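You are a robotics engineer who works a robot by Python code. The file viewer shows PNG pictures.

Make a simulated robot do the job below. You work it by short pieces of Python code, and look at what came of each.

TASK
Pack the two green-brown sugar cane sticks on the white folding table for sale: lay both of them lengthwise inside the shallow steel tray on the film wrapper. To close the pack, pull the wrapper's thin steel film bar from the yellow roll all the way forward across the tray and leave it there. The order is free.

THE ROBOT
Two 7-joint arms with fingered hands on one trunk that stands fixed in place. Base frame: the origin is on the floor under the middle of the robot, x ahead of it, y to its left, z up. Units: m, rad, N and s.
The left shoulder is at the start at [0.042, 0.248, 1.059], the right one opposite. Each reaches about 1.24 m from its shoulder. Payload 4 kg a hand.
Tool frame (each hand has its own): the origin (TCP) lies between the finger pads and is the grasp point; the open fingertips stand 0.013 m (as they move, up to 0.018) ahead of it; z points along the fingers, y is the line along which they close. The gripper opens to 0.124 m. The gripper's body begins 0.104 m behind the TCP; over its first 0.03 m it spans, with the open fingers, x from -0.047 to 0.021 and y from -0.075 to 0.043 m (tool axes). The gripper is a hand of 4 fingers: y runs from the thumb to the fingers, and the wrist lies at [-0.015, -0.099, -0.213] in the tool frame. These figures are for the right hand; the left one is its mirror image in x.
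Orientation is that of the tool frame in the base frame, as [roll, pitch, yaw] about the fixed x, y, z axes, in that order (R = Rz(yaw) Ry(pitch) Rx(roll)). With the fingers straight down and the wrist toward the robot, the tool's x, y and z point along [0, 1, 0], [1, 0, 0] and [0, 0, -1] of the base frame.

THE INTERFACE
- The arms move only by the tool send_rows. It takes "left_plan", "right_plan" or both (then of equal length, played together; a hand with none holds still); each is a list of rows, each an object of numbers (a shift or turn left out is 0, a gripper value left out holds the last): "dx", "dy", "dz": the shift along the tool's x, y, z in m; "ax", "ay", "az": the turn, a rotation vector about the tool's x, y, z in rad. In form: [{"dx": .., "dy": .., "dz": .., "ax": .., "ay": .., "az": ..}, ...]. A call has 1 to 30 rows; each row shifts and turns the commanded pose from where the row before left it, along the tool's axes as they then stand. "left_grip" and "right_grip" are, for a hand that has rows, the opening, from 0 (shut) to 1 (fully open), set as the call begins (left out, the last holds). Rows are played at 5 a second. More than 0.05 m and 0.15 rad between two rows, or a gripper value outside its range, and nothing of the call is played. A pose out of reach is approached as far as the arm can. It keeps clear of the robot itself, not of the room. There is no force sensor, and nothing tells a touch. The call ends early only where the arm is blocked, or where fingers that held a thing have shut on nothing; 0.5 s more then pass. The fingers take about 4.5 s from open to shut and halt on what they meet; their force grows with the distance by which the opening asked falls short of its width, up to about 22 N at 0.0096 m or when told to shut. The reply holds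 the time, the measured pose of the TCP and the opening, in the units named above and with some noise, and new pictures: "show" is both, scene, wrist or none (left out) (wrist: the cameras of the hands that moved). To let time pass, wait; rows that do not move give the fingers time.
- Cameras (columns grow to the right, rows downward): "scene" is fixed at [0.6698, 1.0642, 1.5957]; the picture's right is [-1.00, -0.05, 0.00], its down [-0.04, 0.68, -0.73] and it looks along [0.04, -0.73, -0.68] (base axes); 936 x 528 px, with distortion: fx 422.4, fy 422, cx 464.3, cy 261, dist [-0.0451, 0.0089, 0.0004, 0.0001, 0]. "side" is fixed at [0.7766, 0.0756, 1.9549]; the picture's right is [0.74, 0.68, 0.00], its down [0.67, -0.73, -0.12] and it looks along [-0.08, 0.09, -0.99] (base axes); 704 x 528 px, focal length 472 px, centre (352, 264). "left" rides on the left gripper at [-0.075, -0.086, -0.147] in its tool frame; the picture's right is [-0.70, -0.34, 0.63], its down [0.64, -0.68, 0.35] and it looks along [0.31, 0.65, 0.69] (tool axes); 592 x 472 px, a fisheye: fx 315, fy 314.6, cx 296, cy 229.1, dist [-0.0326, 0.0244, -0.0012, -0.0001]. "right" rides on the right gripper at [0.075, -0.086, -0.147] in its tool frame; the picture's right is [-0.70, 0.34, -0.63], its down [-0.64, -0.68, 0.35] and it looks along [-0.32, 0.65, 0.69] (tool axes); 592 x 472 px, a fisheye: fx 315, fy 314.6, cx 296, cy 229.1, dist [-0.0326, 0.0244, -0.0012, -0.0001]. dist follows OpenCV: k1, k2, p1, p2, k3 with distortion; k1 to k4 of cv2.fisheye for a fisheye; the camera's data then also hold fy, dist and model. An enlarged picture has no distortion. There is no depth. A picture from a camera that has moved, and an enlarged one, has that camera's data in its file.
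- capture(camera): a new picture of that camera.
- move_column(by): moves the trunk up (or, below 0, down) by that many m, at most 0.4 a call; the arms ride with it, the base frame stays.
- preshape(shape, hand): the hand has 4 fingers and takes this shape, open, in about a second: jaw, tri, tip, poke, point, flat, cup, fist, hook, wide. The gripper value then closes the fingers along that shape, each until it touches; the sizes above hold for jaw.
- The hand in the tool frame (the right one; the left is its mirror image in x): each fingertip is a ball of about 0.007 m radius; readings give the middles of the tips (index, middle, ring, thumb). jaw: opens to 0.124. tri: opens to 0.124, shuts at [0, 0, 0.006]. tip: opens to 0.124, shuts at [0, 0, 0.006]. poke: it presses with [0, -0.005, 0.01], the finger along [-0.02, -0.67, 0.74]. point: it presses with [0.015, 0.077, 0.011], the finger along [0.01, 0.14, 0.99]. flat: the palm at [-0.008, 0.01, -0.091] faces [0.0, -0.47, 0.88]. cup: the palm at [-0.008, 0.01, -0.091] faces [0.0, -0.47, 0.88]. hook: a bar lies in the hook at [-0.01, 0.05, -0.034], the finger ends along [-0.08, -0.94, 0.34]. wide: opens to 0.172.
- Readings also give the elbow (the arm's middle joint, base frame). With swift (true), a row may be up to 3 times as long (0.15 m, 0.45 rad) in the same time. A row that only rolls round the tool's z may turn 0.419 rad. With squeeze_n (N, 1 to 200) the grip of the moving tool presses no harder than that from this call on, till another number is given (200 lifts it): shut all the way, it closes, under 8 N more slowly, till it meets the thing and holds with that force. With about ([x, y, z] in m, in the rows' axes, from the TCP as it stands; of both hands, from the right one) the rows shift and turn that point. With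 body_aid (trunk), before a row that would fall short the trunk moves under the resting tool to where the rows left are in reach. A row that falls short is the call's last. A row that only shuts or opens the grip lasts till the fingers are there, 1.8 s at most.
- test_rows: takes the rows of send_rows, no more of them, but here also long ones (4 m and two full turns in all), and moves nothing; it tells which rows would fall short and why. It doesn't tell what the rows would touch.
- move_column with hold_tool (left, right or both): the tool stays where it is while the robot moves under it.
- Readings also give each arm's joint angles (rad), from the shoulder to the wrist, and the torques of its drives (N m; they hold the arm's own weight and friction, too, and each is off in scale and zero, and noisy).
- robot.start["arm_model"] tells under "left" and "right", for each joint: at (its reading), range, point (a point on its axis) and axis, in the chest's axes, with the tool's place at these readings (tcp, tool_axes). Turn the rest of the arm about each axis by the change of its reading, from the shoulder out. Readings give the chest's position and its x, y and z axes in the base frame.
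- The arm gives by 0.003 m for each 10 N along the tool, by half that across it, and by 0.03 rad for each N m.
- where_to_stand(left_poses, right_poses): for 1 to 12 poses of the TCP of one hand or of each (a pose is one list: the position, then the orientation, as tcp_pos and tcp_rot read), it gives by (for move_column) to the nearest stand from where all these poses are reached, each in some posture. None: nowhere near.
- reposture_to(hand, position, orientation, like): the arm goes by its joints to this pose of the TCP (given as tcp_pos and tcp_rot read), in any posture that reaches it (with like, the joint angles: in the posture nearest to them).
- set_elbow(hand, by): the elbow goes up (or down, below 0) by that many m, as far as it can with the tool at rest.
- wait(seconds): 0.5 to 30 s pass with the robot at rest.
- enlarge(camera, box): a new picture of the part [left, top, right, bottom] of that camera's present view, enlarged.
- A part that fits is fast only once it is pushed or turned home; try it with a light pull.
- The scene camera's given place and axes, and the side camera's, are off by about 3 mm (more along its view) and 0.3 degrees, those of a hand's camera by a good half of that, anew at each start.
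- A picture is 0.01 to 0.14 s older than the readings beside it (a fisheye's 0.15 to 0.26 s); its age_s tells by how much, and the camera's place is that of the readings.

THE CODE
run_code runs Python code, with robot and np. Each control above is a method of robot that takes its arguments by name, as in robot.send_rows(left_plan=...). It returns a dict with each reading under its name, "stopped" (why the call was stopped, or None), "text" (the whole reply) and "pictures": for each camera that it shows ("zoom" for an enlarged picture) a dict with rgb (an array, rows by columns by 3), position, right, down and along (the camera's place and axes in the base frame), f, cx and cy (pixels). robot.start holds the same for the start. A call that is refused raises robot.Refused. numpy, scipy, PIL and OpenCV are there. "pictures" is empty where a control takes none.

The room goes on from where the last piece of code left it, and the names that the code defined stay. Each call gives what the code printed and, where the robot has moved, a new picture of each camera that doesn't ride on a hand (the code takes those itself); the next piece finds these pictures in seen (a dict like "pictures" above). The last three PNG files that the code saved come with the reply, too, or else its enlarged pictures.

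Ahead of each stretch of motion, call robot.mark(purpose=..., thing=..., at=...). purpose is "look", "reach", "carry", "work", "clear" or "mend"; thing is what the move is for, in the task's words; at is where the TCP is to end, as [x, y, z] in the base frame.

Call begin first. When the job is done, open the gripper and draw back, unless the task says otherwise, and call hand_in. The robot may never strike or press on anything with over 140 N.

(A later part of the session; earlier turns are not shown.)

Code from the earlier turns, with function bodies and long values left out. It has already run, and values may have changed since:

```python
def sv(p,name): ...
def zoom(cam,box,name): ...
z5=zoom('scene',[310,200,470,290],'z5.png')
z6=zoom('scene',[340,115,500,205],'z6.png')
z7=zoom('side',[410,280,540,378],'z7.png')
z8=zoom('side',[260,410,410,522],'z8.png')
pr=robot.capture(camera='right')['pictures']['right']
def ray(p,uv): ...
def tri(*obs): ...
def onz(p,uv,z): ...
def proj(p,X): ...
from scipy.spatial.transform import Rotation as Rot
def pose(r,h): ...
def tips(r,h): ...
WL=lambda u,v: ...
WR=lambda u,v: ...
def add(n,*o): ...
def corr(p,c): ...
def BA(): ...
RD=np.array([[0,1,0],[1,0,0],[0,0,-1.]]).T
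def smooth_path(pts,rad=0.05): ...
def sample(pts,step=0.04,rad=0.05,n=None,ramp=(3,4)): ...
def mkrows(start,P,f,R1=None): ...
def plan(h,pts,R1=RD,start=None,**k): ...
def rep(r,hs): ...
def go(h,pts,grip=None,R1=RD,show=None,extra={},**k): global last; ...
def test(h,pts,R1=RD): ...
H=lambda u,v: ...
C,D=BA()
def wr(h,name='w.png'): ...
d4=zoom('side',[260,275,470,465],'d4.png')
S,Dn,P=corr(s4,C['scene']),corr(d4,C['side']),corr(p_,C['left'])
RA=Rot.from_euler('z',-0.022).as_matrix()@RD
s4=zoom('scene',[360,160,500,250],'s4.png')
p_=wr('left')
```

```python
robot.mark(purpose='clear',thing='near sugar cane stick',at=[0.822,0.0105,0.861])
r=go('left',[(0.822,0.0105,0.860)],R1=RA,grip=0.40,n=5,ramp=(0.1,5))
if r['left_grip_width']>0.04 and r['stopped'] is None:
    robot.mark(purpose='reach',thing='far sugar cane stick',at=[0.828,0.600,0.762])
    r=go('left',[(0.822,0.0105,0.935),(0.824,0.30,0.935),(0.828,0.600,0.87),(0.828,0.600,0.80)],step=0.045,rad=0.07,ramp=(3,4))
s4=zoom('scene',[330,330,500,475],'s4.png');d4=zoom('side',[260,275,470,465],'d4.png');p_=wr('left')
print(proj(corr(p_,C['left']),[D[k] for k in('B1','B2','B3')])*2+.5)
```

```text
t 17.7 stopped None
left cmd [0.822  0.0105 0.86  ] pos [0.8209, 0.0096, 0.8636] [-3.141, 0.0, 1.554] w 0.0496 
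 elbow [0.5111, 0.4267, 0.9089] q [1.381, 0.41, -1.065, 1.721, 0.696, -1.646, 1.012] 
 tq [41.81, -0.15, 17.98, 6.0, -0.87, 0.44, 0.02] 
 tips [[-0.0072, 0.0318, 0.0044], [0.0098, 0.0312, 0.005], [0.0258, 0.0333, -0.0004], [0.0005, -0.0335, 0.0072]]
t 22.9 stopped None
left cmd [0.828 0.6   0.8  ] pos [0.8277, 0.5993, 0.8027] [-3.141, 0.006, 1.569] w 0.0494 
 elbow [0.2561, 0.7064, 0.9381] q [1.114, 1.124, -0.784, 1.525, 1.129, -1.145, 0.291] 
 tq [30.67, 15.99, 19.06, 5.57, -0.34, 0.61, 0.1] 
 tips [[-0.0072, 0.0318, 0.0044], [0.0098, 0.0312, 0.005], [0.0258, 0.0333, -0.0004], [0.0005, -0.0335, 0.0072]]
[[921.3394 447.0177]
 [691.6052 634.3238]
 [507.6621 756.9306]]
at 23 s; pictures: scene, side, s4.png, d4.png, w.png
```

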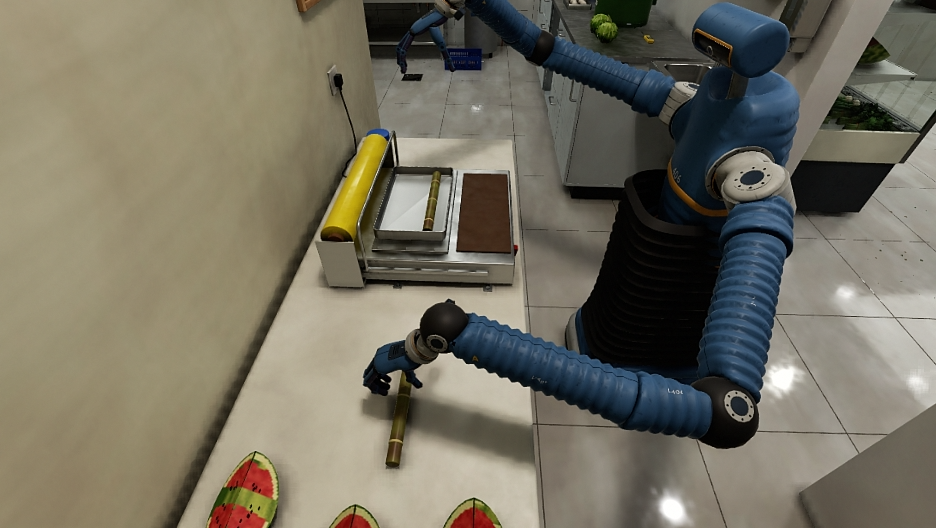

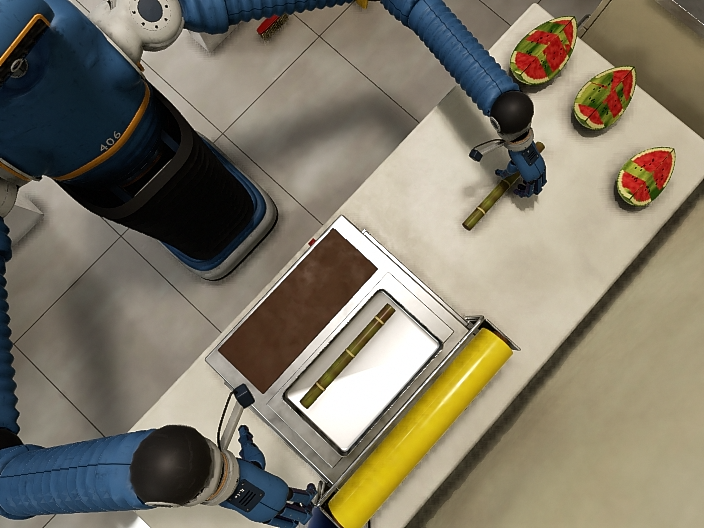

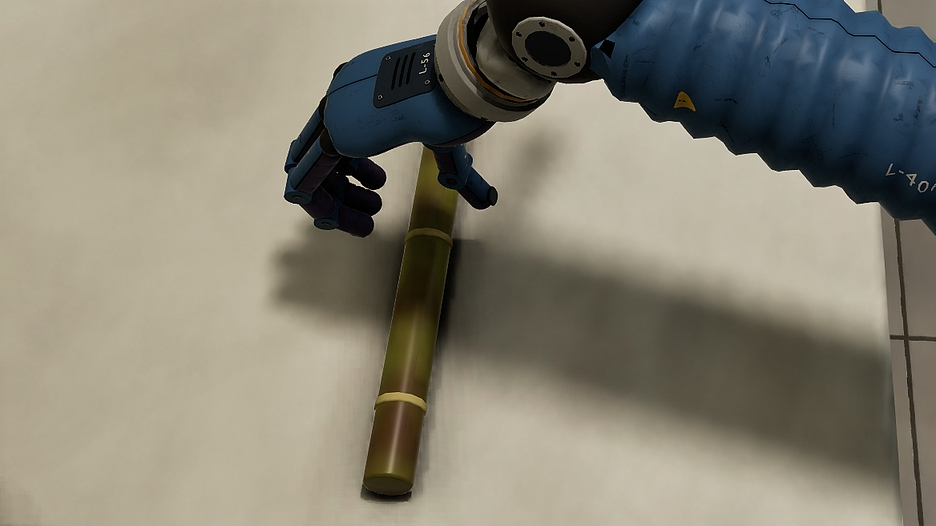

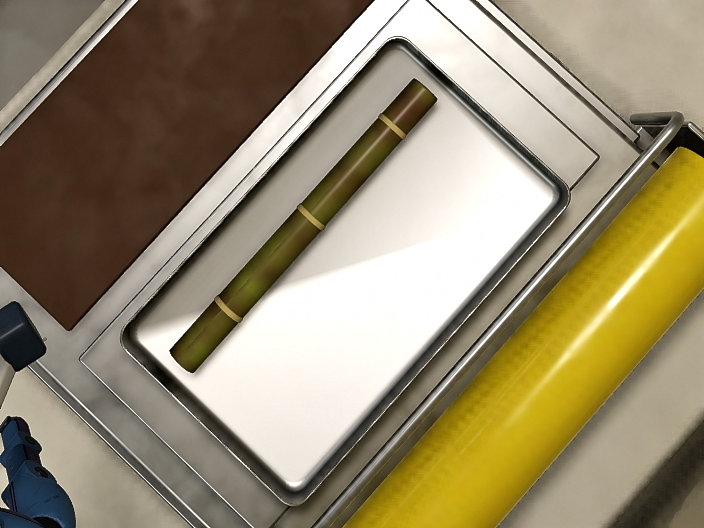

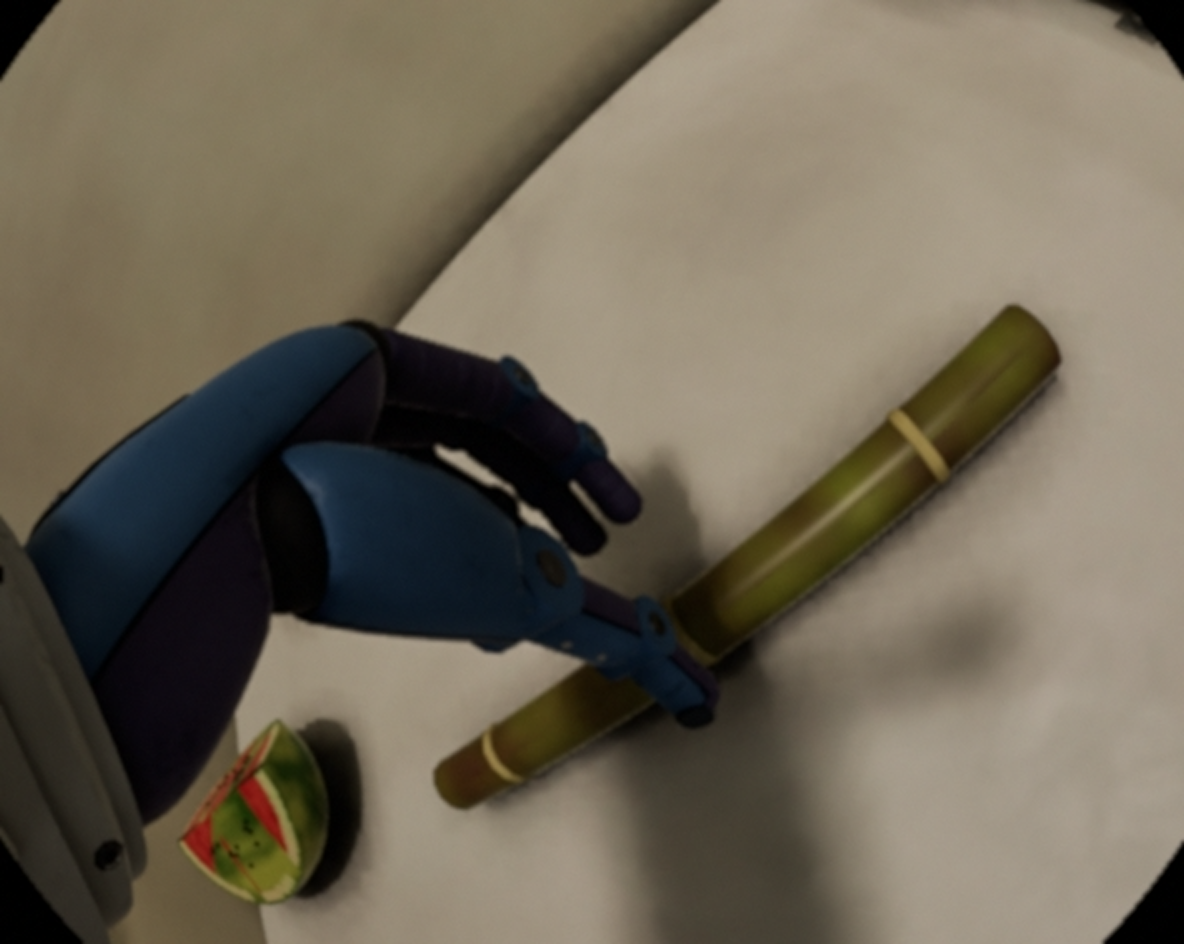

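```python
robot.mark(purpose='reach',thing='far sugar cane stick',at=[0.828,0.600,0.760])
r=go('left',[(0.828,0.6005,0.760)],step=0.02,ramp=(1.5,2.5))
def grip(h,g,n=1,**k):
    global last
    last=robot.send_rows(**{h+'_plan':[{}]*n if False else [dict(dx=0,dy=0,dz=0)]*n,h+'_grip':g},**k);rep(last,[h]);return last
if r['stopped'] is None and abs(r['left_tcp_pos'][2]-0.762)<0.003:
    r=grip('left',0.0)
s4=zoom('scene',[330,330,500,475],'s4.png');p_=wr('left')
print([onz(corr(d4,C['side']),u,0.8587) for u in [(182,361),(426,90)]])
```

```text
t 24.1 stopped None
left cmd [0.828  0.6005 0.76  ] pos [0.8271, 0.5989, 0.7622] [-3.141, 0.006, 1.569] w 0.0494 
 elbow [0.2545, 0.7049, 0.9227] q [1.059, 1.121, -0.789, 1.518, 1.11, -1.087, 0.297] 
 tq [29.5, 16.66, 18.81, 5.73, -0.41, 0.8, 0.09] 
 tips [[-0.0072, 0.0318, 0.0044], [0.0098, 0.0312, 0.005], [0.0258, 0.0333, -0.0004], [0.0005, -0.0335, 0.0072]]
t 25.8 stopped None
left cmd [0.828  0.6005 0.76  ] pos [0.827, 0.5985, 0.7624] [-3.141, 0.006, 1.569] w 0.0223 
 elbow [0.2536, 0.7024, 0.9271] q [1.059, 1.121, -0.789, 1.518, 1.11, -1.087, 0.295] 
 tq [29.63, 17.07, 18.85, 4.79, -0.42, 0.67, 0.03] 
 tips [[-0.008, 0.0188, 0.0049], [0.0088, 0.0192, 0.0055], [0.026, 0.0178, -0.0003], [0.0013, -0.0173, 0.007]]
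[array([ 0.824 , -0.1381,  0.8587]), array([0.8224, 0.1592, 0.8587])]
at 26 s; pictures: scene, side, s4.png, w.png
```

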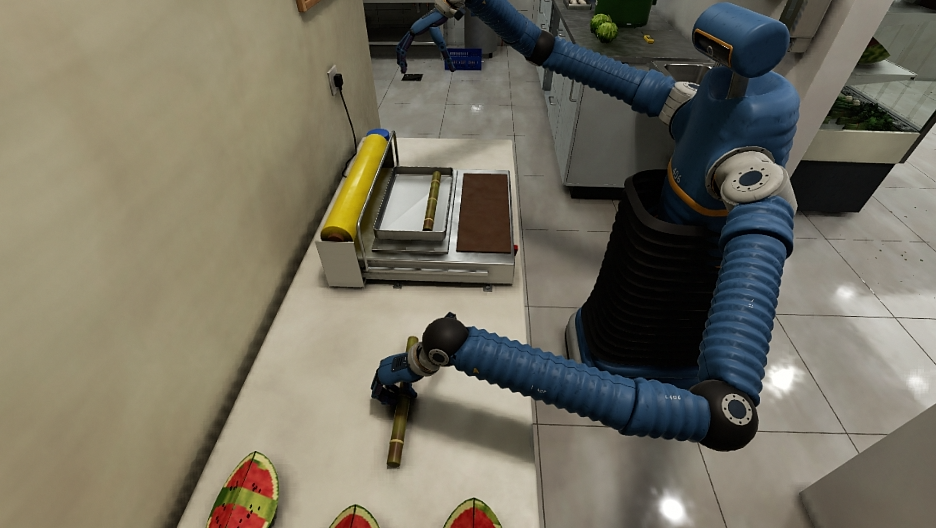

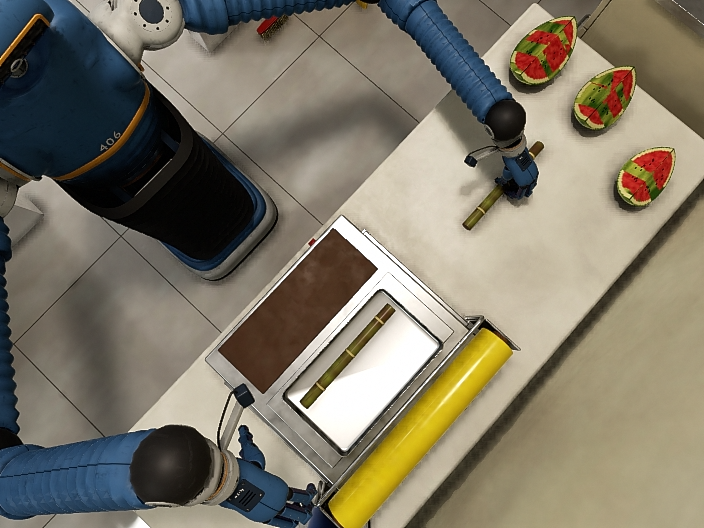

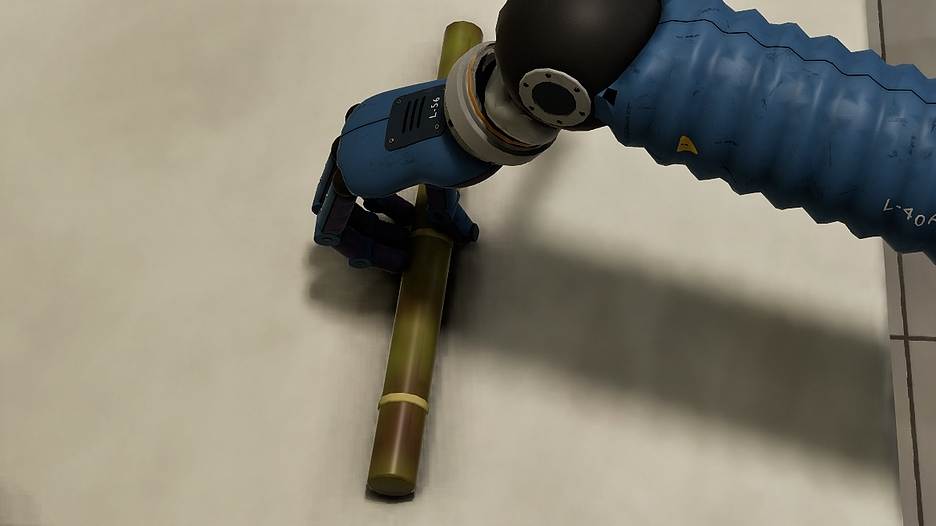

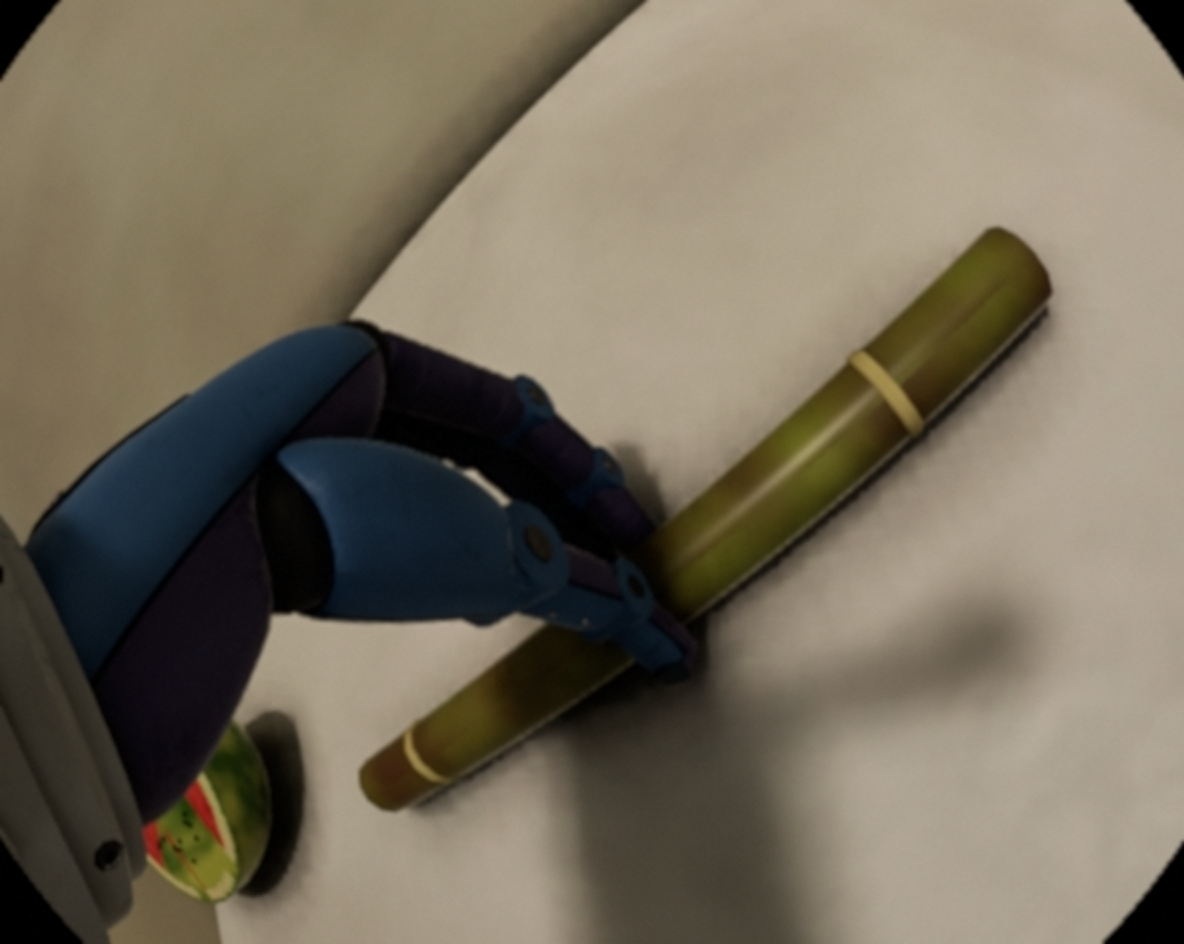

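```python
robot.mark(purpose='carry',thing='far sugar cane stick',at=[0.890,0.0105,0.8595])
r=go('left',[(0.828,0.6005,0.84),(0.84,0.42,0.93),(0.882,0.035,0.93),(0.889,0.0105,0.90)],R1=RA,step=0.042,rad=0.06,ramp=(3.5,5))
s4=zoom('scene',[340,140,520,270],'s4.png');d4=zoom('side',[260,275,470,465],'d4.png');p_=wr('left')
```

```text
t 31.2 stopped None
left cmd [0.889  0.0105 0.9   ] pos [0.889, 0.0108, 0.9029] [3.138, 0.001, 1.551] w 0.0219 
 elbow [0.5302, 0.3927, 0.9403] q [1.449, 0.346, -1.033, 1.525, 0.717, -1.595, 0.902] 
 tq [45.95, -0.98, 18.59, 7.01, -1.05, 0.6, 0.06] 
 tips [[-0.0071, 0.018, 0.0042], [0.0088, 0.0192, 0.0055], [0.026, 0.0178, -0.0003], [0.0013, -0.0173, 0.007]]
at 31 s; pictures: scene, side, s4.png, d4.png, w.png
```

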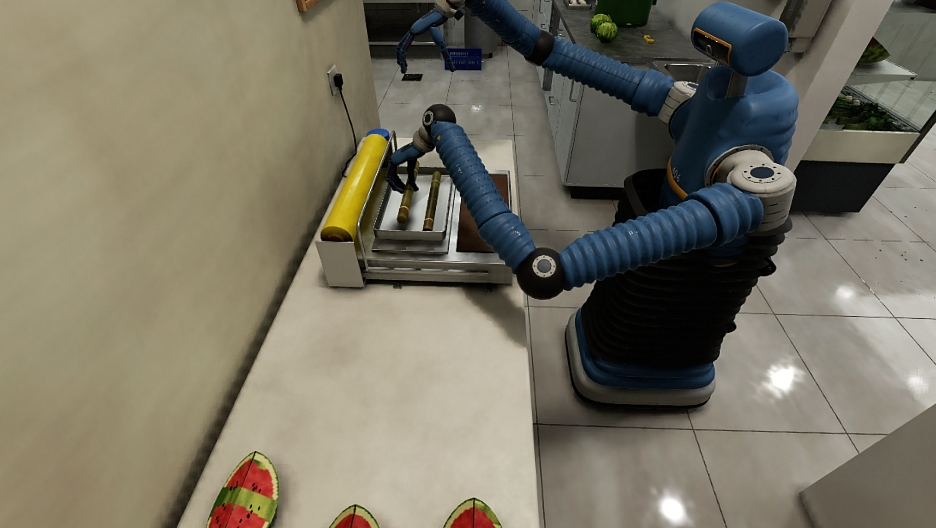

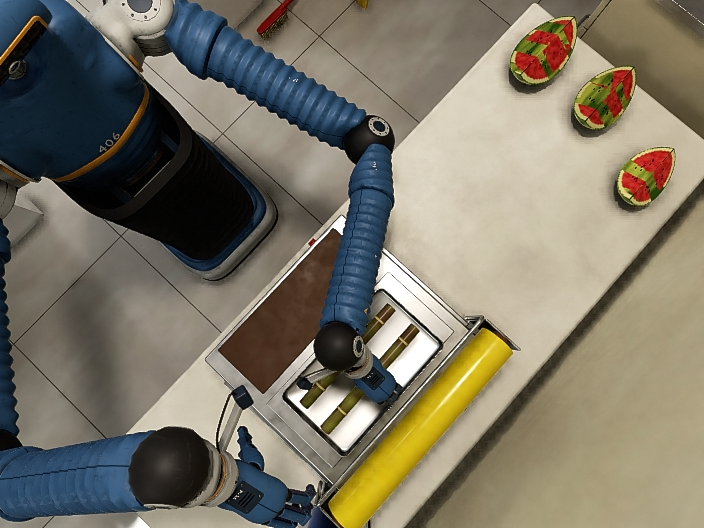

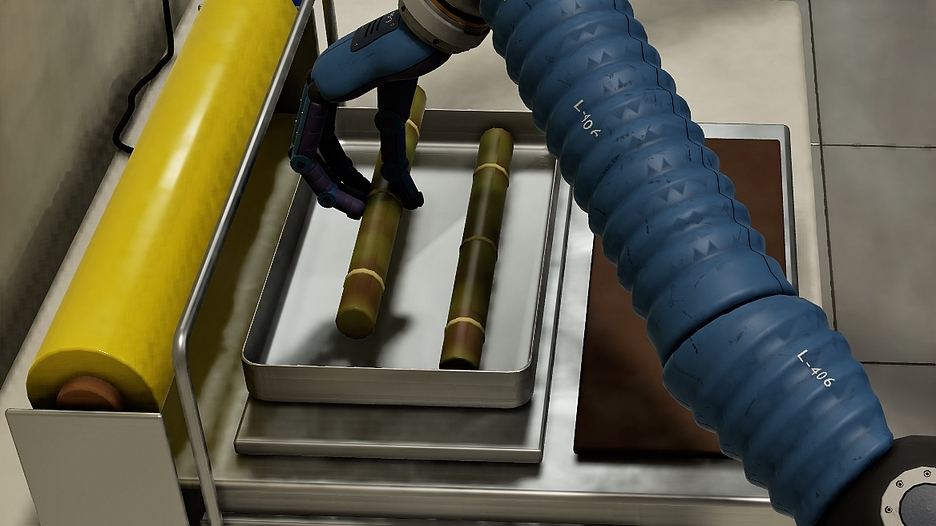

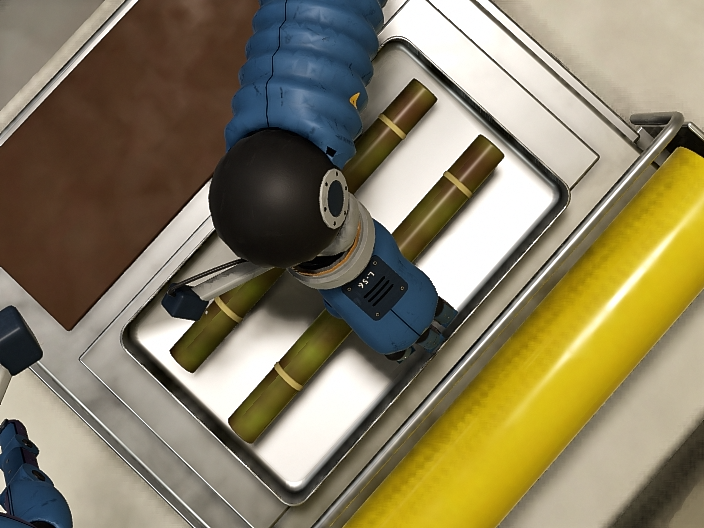

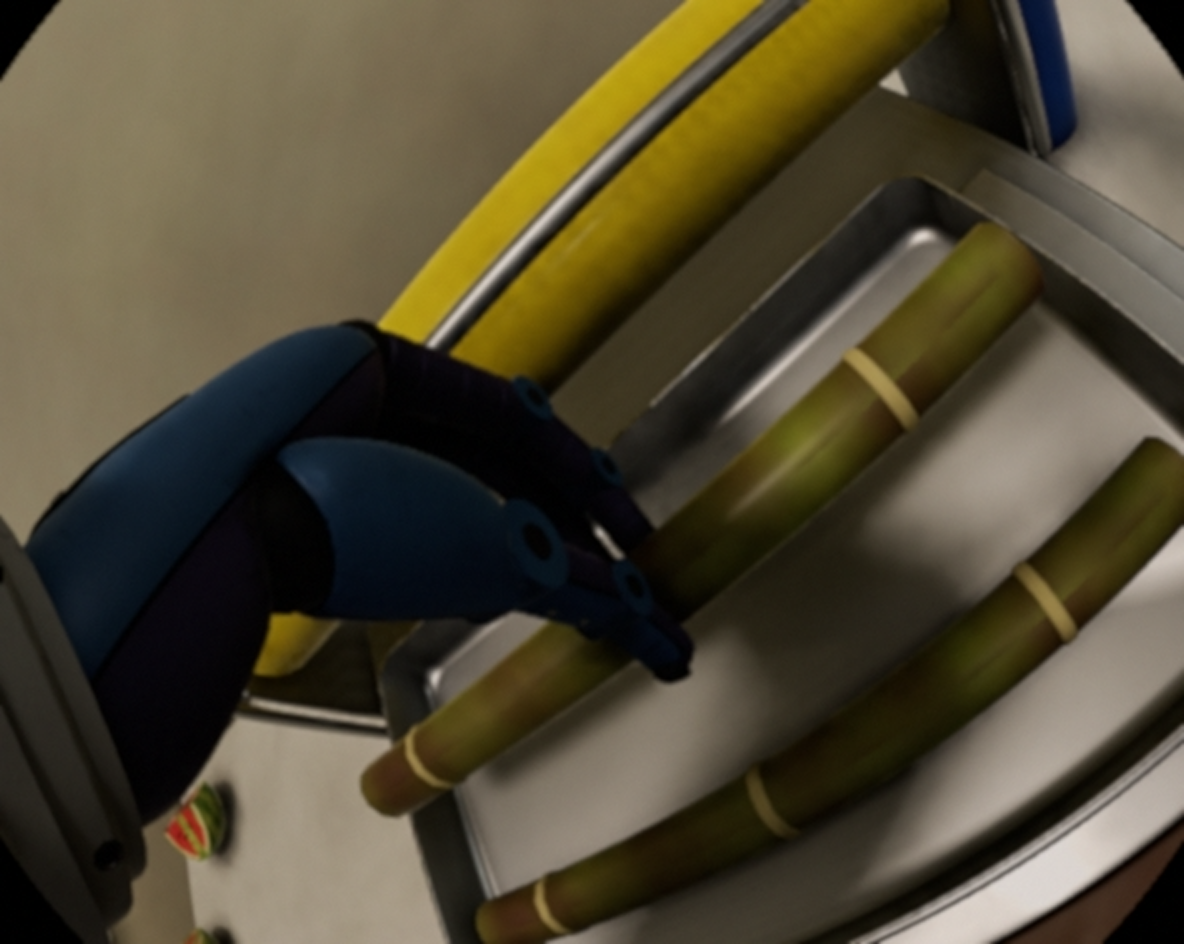

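```python
pB=p_
print([onz(corr(d4,C['side']),u,0.899) for u in [(240,431),(492,146)]])
r=go('left',[(0.890,0.0105,0.859)],R1=RA,step=0.016,ramp=(1.5,3.5))
if r['stopped'] is None and abs(r['left_tcp_pos'][2]-0.8625)<0.002:
    robot.mark(purpose='clear',thing='far sugar cane stick',at=[0.890,0.0105,0.859])
    r=grip('left',0.35)
s4=zoom('scene',[340,140,520,270],'s4.png');p_=wr('left')
# bar line from rays: solve x,z
def line_xz(obs):
    A=[];b=[]
    for p,uv in obs:
        o,d=ray(p,uv);n=np.array([d[2],-d[0]]);n/=np.linalg.norm(n);A.append(n);b.append(n@o[[0,2]])
    A,b=np.array(A),np.array(b);x=np.linalg.lstsq(A,b,rcond=None)[0];return x,A@x-b
P=corr(pB,C['left']);Z7=corr(z7,C['side']);Z8=corr(z8,C['side']);Z5=corr(z5,C['scene']);Z6=corr(z6,C['scene']);PR=corr(pr,C['right'])
print('bar',line_xz([(P,H(440,340)),(P,H(600,168)),(P,H(780,8)),(Z7,(310,303)),(Z7,(115,518)),(Z8,(500,190)),(Z5,(316,55)),(Z6,(232,325)),(PR,WR(1075,355))]))
for u in [(64,205),(262,228),(165,153),(155,222)]:
    o,d=ray(Z5,u);print('roll',o+d*(0.245-o[1])/d[1])
print(onz(Z7,(395,258),0.91),onz(Z7,(557,392),0.91))
print('bar diam',np.linalg.norm(onz(Z7,(301,294),0.955)-onz(Z7,(320,312),0.955)))
test('left',[(0.885,0.0105,0.91),(0.885,0.0105,1.0),(0.974,0.01,1.0),(0.974,0.01,0.957),(0.8,0.01,0.957),(0.72,0.01,0.957),(0.68,0.01,0.957),(0.64,0.01,0.957),(0.66,0.01,1.01),(0.66,0.25,1.08)])
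```

```text
[array([ 0.8919, -0.1381,  0.899 ]), array([0.8894, 0.1588, 0.899 ])]
t 32.4 stopped None
left cmd [0.89   0.0105 0.859 ] pos [0.8889, 0.0095, 0.8635] [3.136, 0.001, 1.551] w 0.0219 
 elbow [0.5235, 0.3979, 0.9202] q [1.414, 0.356, -1.061, 1.531, 0.693, -1.553, 0.92] 
 tq [42.61, -1.52, 16.46, 5.8, -0.86, 0.63, 0.09] 
 tips [[-0.0071, 0.018, 0.0042], [0.0088, 0.0192, 0.0055], [0.026, 0.0178, -0.0003], [0.0013, -0.0173, 0.007]]
t 33.9 stopped None
left cmd [0.89   0.0105 0.859 ] pos [0.889, 0.0106, 0.8614] [3.138, 0.001, 1.551] w 0.0456 
 elbow [0.5234, 0.4, 0.9205] q [1.412, 0.356, -1.061, 1.531, 0.693, -1.552, 0.92] 
 tq [44.07, -0.7, 17.07, 6.28, -0.91, 0.52, 0.06] 
 tips [[-0.0064, 0.0284, 0.0051], [0.0089, 0.0291, 0.0046], [0.0259, 0.0288, 0.0003], [0.001, -0.0305, 0.0076]]
bar (array([0.9748, 0.9564]), array([ 0.0004,  0.0002, -0.0008,  0.0002, -0.0011,  0.0005,  0.0005,
       -0.0006,  0.0007]))
roll [1.0865 0.245  0.9049]
roll [0.9996 0.245  0.8948]
roll [1.0345 0.245  0.9359]
roll [1.0474 0.245  0.8965]
[0.9976 0.2579 0.91  ] [1.0809 0.2617 0.91  ]
bar diam 0.009971446734380373
every row is in reach
left fingertips at the last pose, as now bent (base frame): [[0.688, 0.242, 1.078], [0.688, 0.258, 1.078], [0.688, 0.274, 1.083], [0.628, 0.25, 1.075]]
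at 34 s; pictures: scene, side, s4.png, w.png
```

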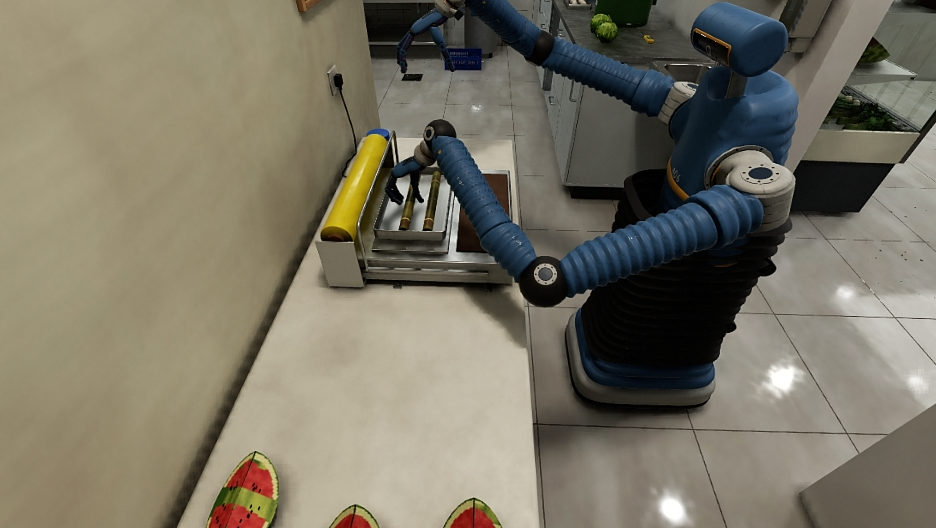

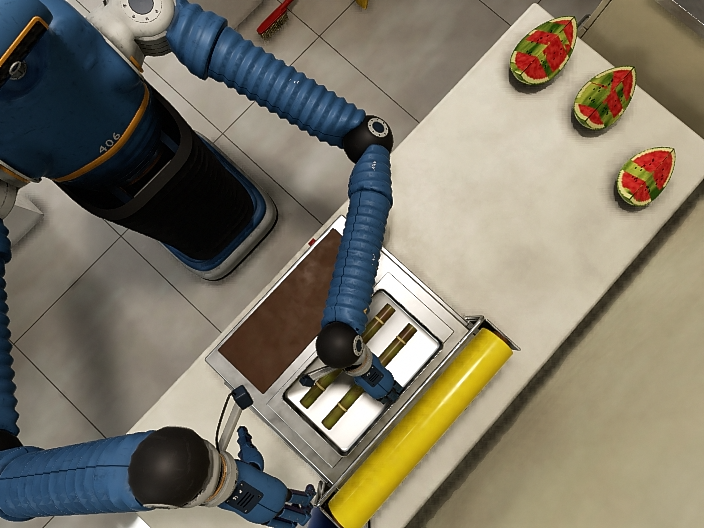

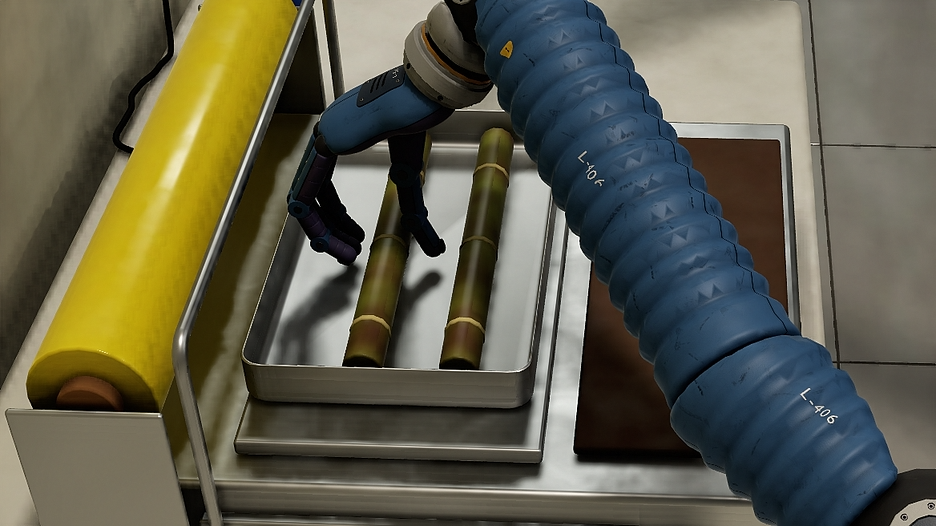

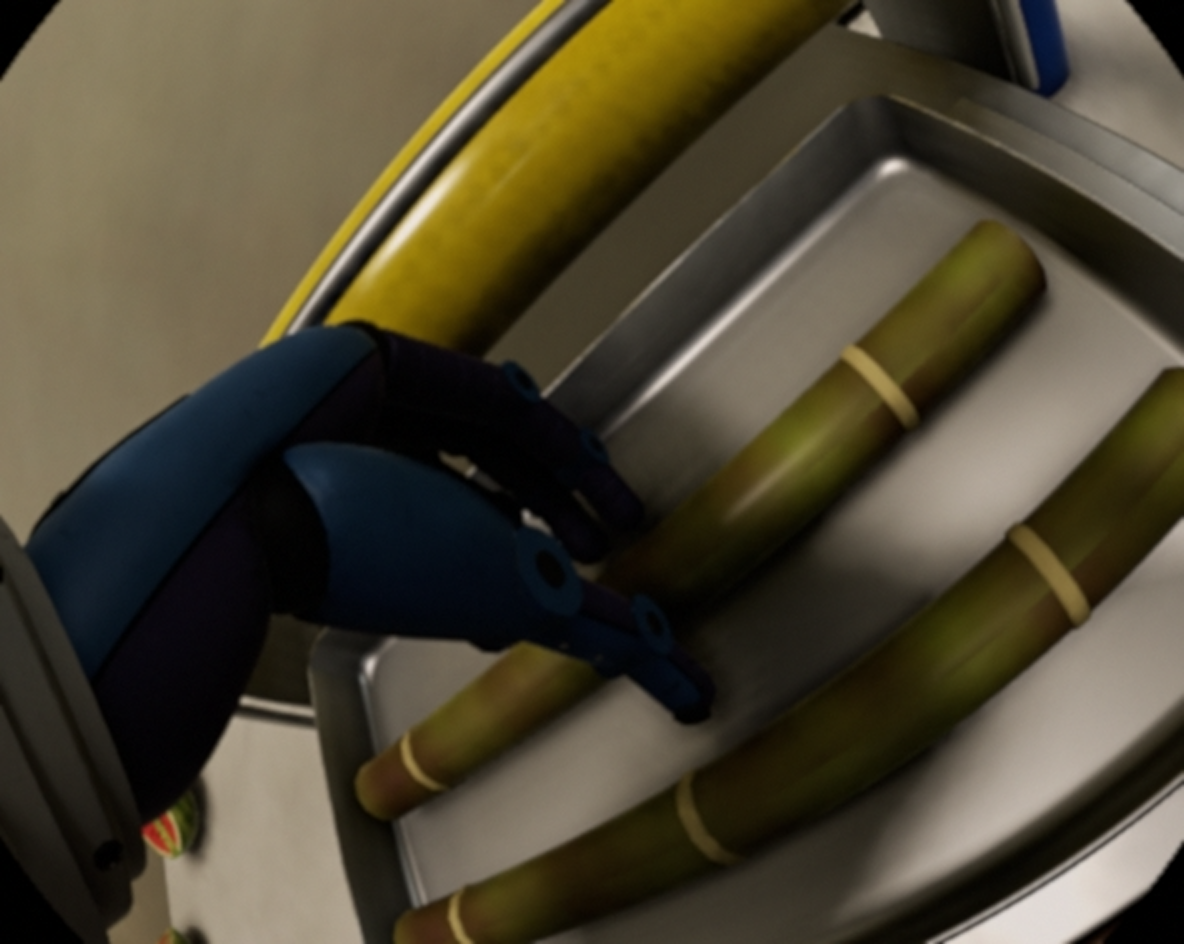

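```python
robot.mark(purpose='reach',thing='thin steel film bar',at=[0.975,0.008,0.957])
r=go('left',[(0.889,0.0105,0.895),(0.881,0.0105,1.008),(0.975,0.008,1.008),(0.975,0.008,0.957)],step=0.03,rad=0.04,ramp=(2.5,6))
s4=zoom('scene',[320,120,480,210],'s4.png');d4=zoom('side',[340,340,470,438],'d4.png');p_=wr('left')
```

```text
t 37.1 stopped None
left cmd [0.975 0.008 0.957] pos [0.9751, 0.0067, 0.9617] [3.139, -0.001, 1.571] w 0.0454 
 elbow [0.5516, 0.34, 0.9975] q [1.573, 0.234, -1.019, 1.215, 0.744, -1.531, 0.77] 
 tq [47.51, -2.23, 15.42, 6.79, -0.93, 0.65, 0.1] 
 tips [[-0.0064, 0.0284, 0.0051], [0.0089, 0.0291, 0.0046], [0.0259, 0.0288, 0.0003], [0.001, -0.0305, 0.0076]]
at 37 s; pictures: scene, side, s4.png, d4.png, w.png
```

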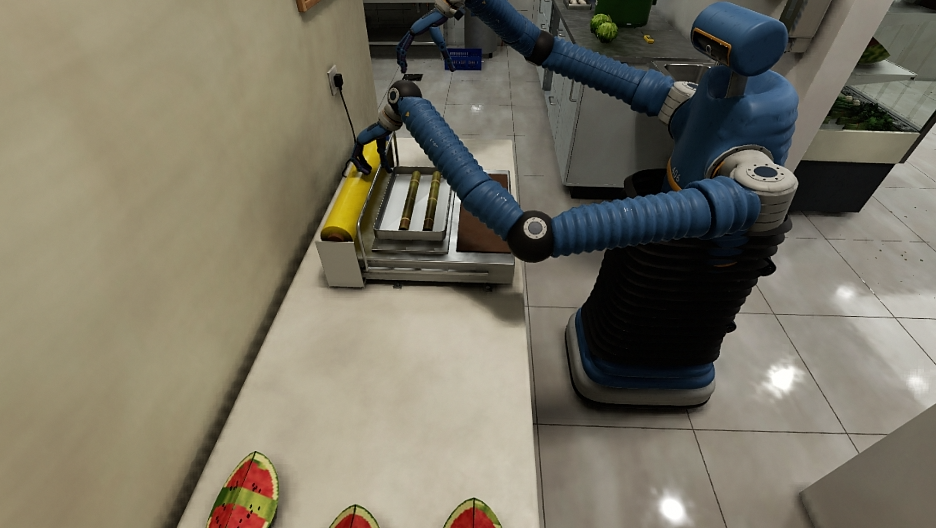

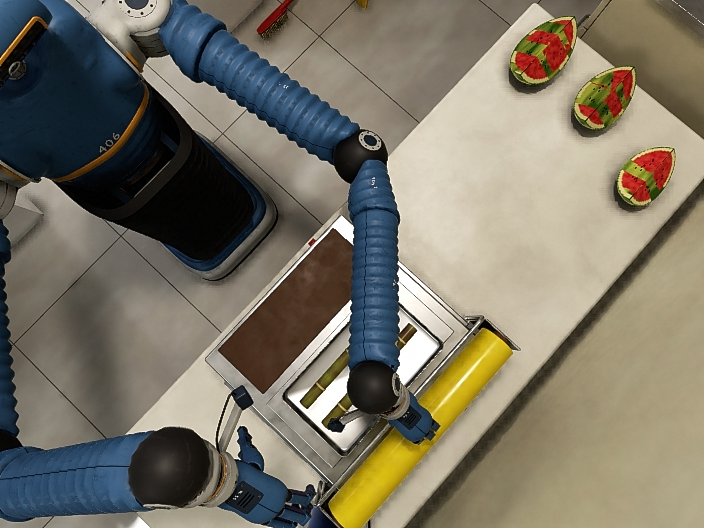

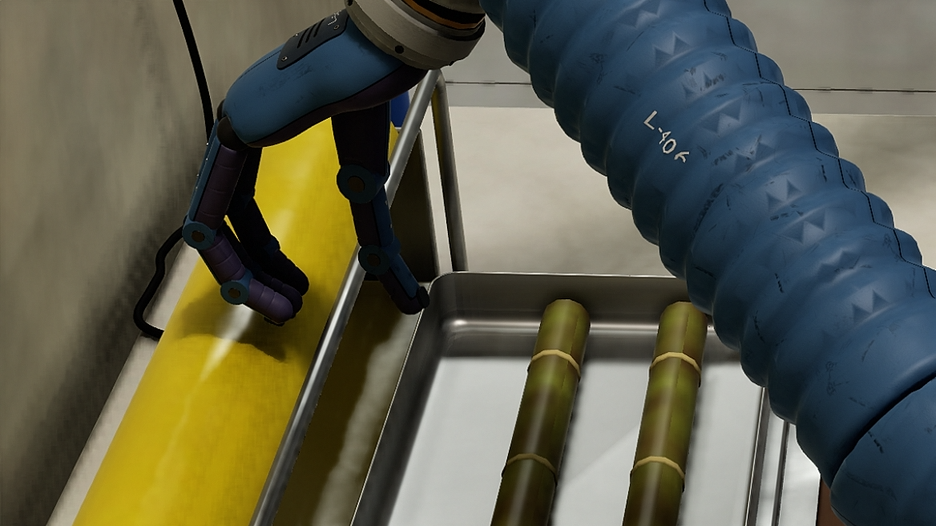

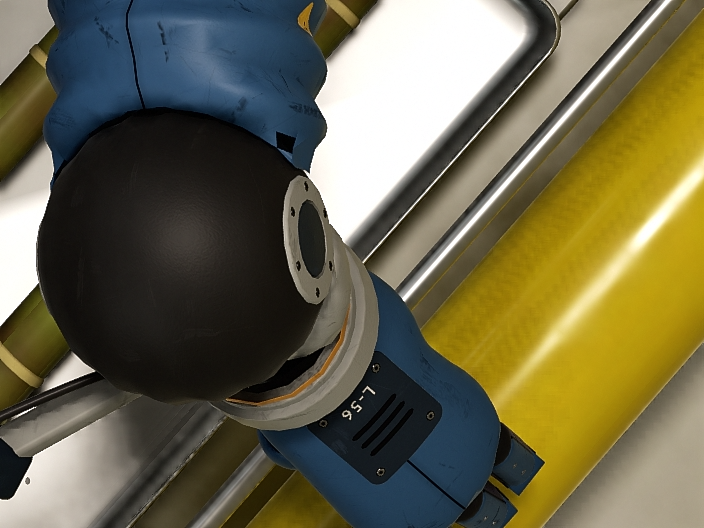

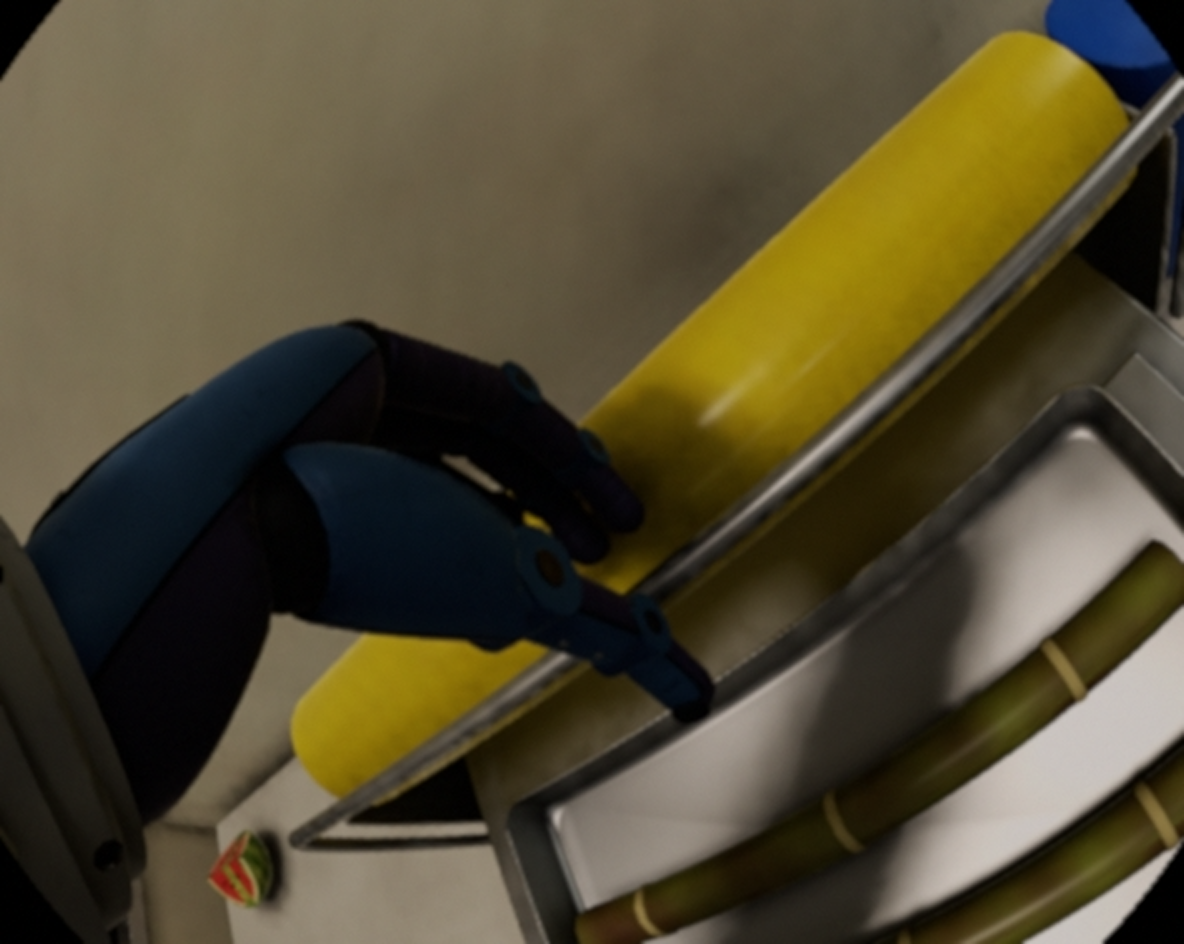

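```python
P=corr(p_,C['left'])
print([onz(P,H(*u),0.9564) for u in [(700,558),(830,445),(1000,283),(500,702)]])
r=go('left',[(0.975,0.008,0.954)],grip=0.0,n=7,ramp=(0.1,7))
s4=zoom('scene',[320,120,480,210],'s4.png');p_=wr('left')
s5=zoom('scene',[400,230,540,300],'s5.png')
```

```text
[array([ 0.9742, -0.0141,  0.9564]), array([ 0.9749, -0.0619,  0.9564]), array([ 0.9752, -0.1283,  0.9564]), array([0.9766, 0.0741, 0.9564])]
t 40.3 stopped None
left cmd [0.975 0.008 0.954] pos [0.9754, 0.0079, 0.9603] [3.137, -0.003, 1.57] w 0.005 
 elbow [0.5506, 0.3411, 0.9992] q [1.569, 0.234, -1.019, 1.213, 0.74, -1.527, 0.766] 
 tq [41.15, -2.17, 12.04, 5.33, 0.02, 0.06, 0.01] 
 tips [[-0.0082, 0.0078, 0.0052], [0.0079, 0.0092, 0.0047], [0.0261, 0.0075, -0.0004], [0.0005, -0.012, 0.0069]]
at 40 s; pictures: scene, side, s4.png, w.png, s5.png
```

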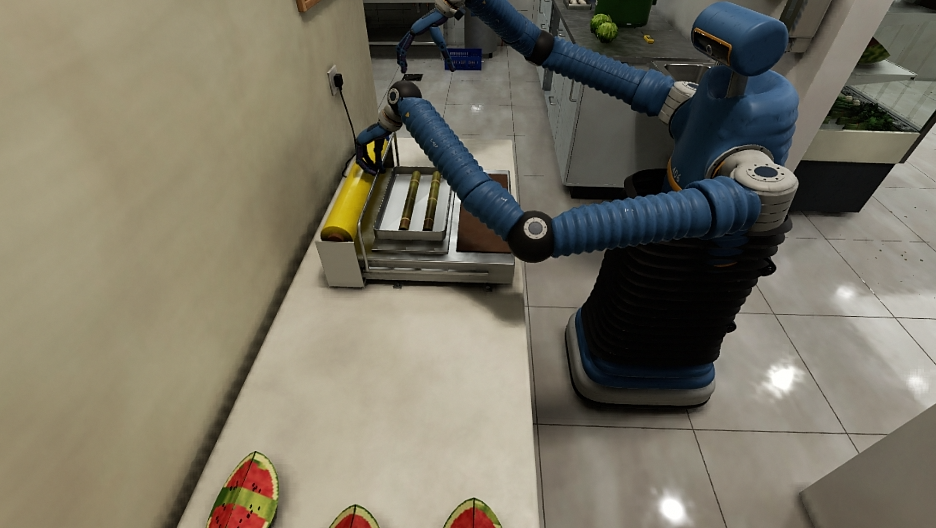

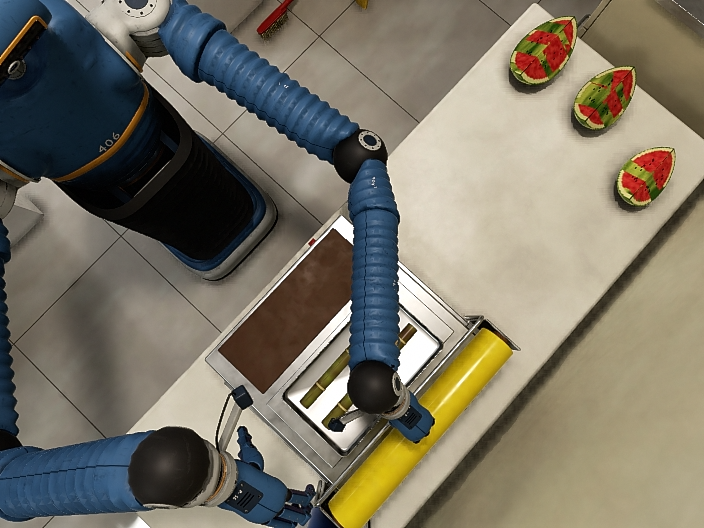

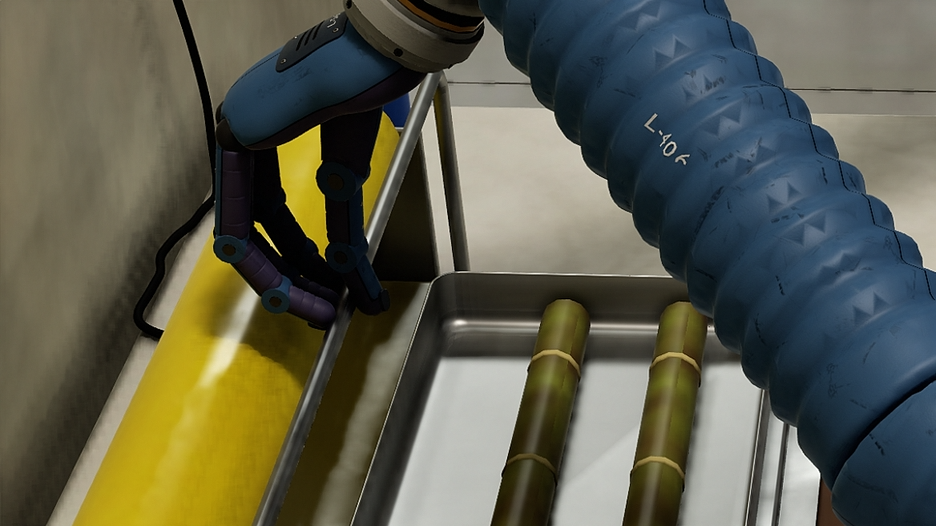

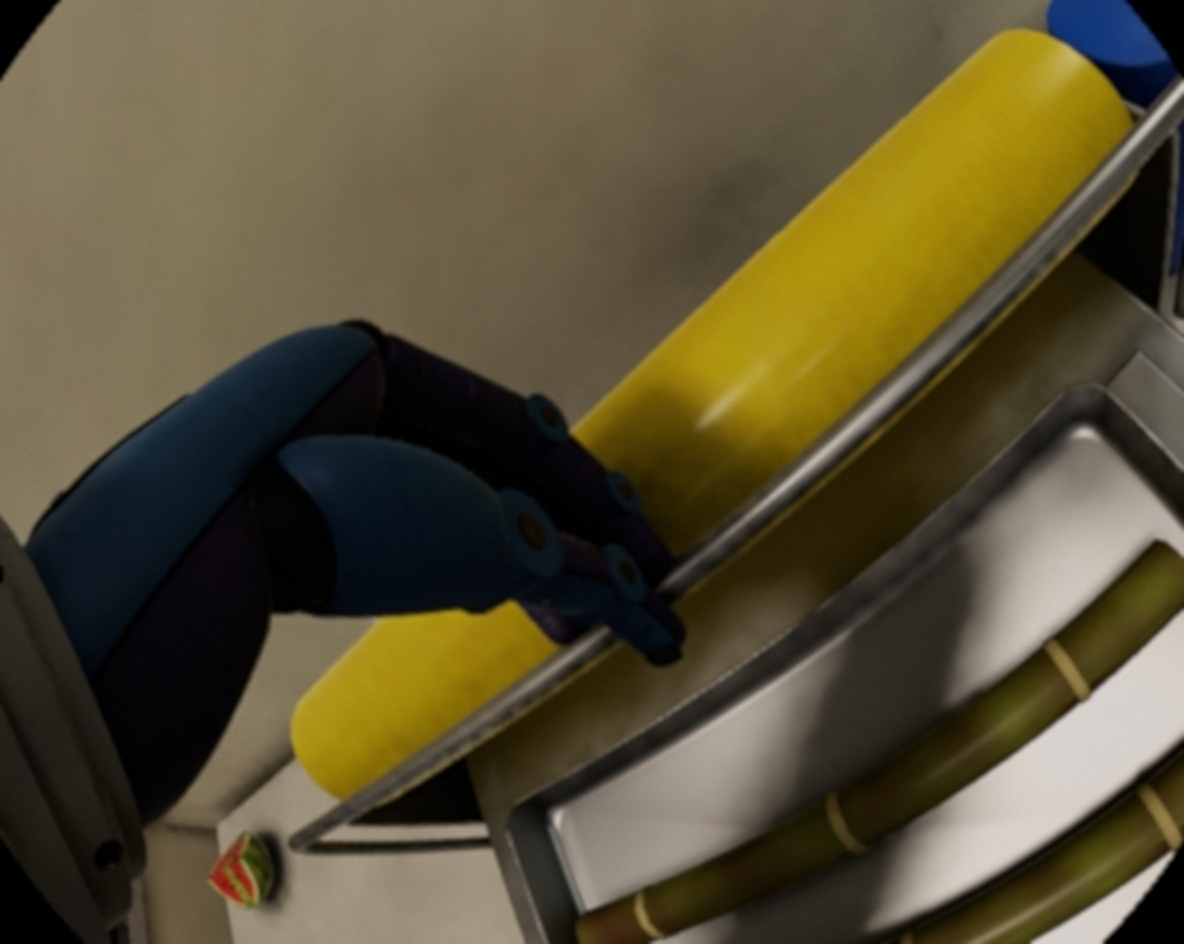

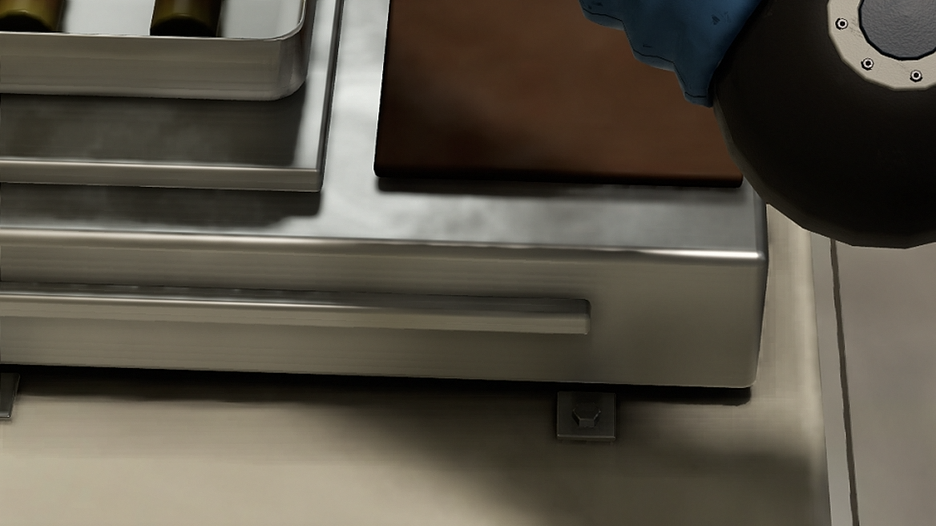

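```python
robot.mark(purpose='work',thing='thin steel film bar',at=[0.665,0.008,0.959])
r=go('left',[(0.955,0.008,0.9585),(0.745,0.008,0.959)],step=0.022,rad=0.01,ramp=(4,5))
s4=zoom('scene',[310,110,540,300],'s4.png');p_=wr('left')
```

```text
t 43.7 stopped None
left cmd [0.745 0.008 0.959] pos [0.7435, 0.0081, 0.9628] [3.14, -0.004, 1.567] w 0.0048 
 elbow [0.5209, 0.4398, 0.9736] q [1.504, 0.438, -1.052, 1.887, 0.833, -1.822, 1.134] 
 tq [39.14, -1.24, 16.92, 3.34, -0.69, 0.42, 0.26] 
 tips [[-0.0082, 0.0085, 0.0051], [0.0106, 0.0093, 0.0047], [0.0247, 0.0077, 0.0004], [-0.0001, -0.0107, 0.007]]
at 44 s; pictures: scene, side, s4.png, w.png
```

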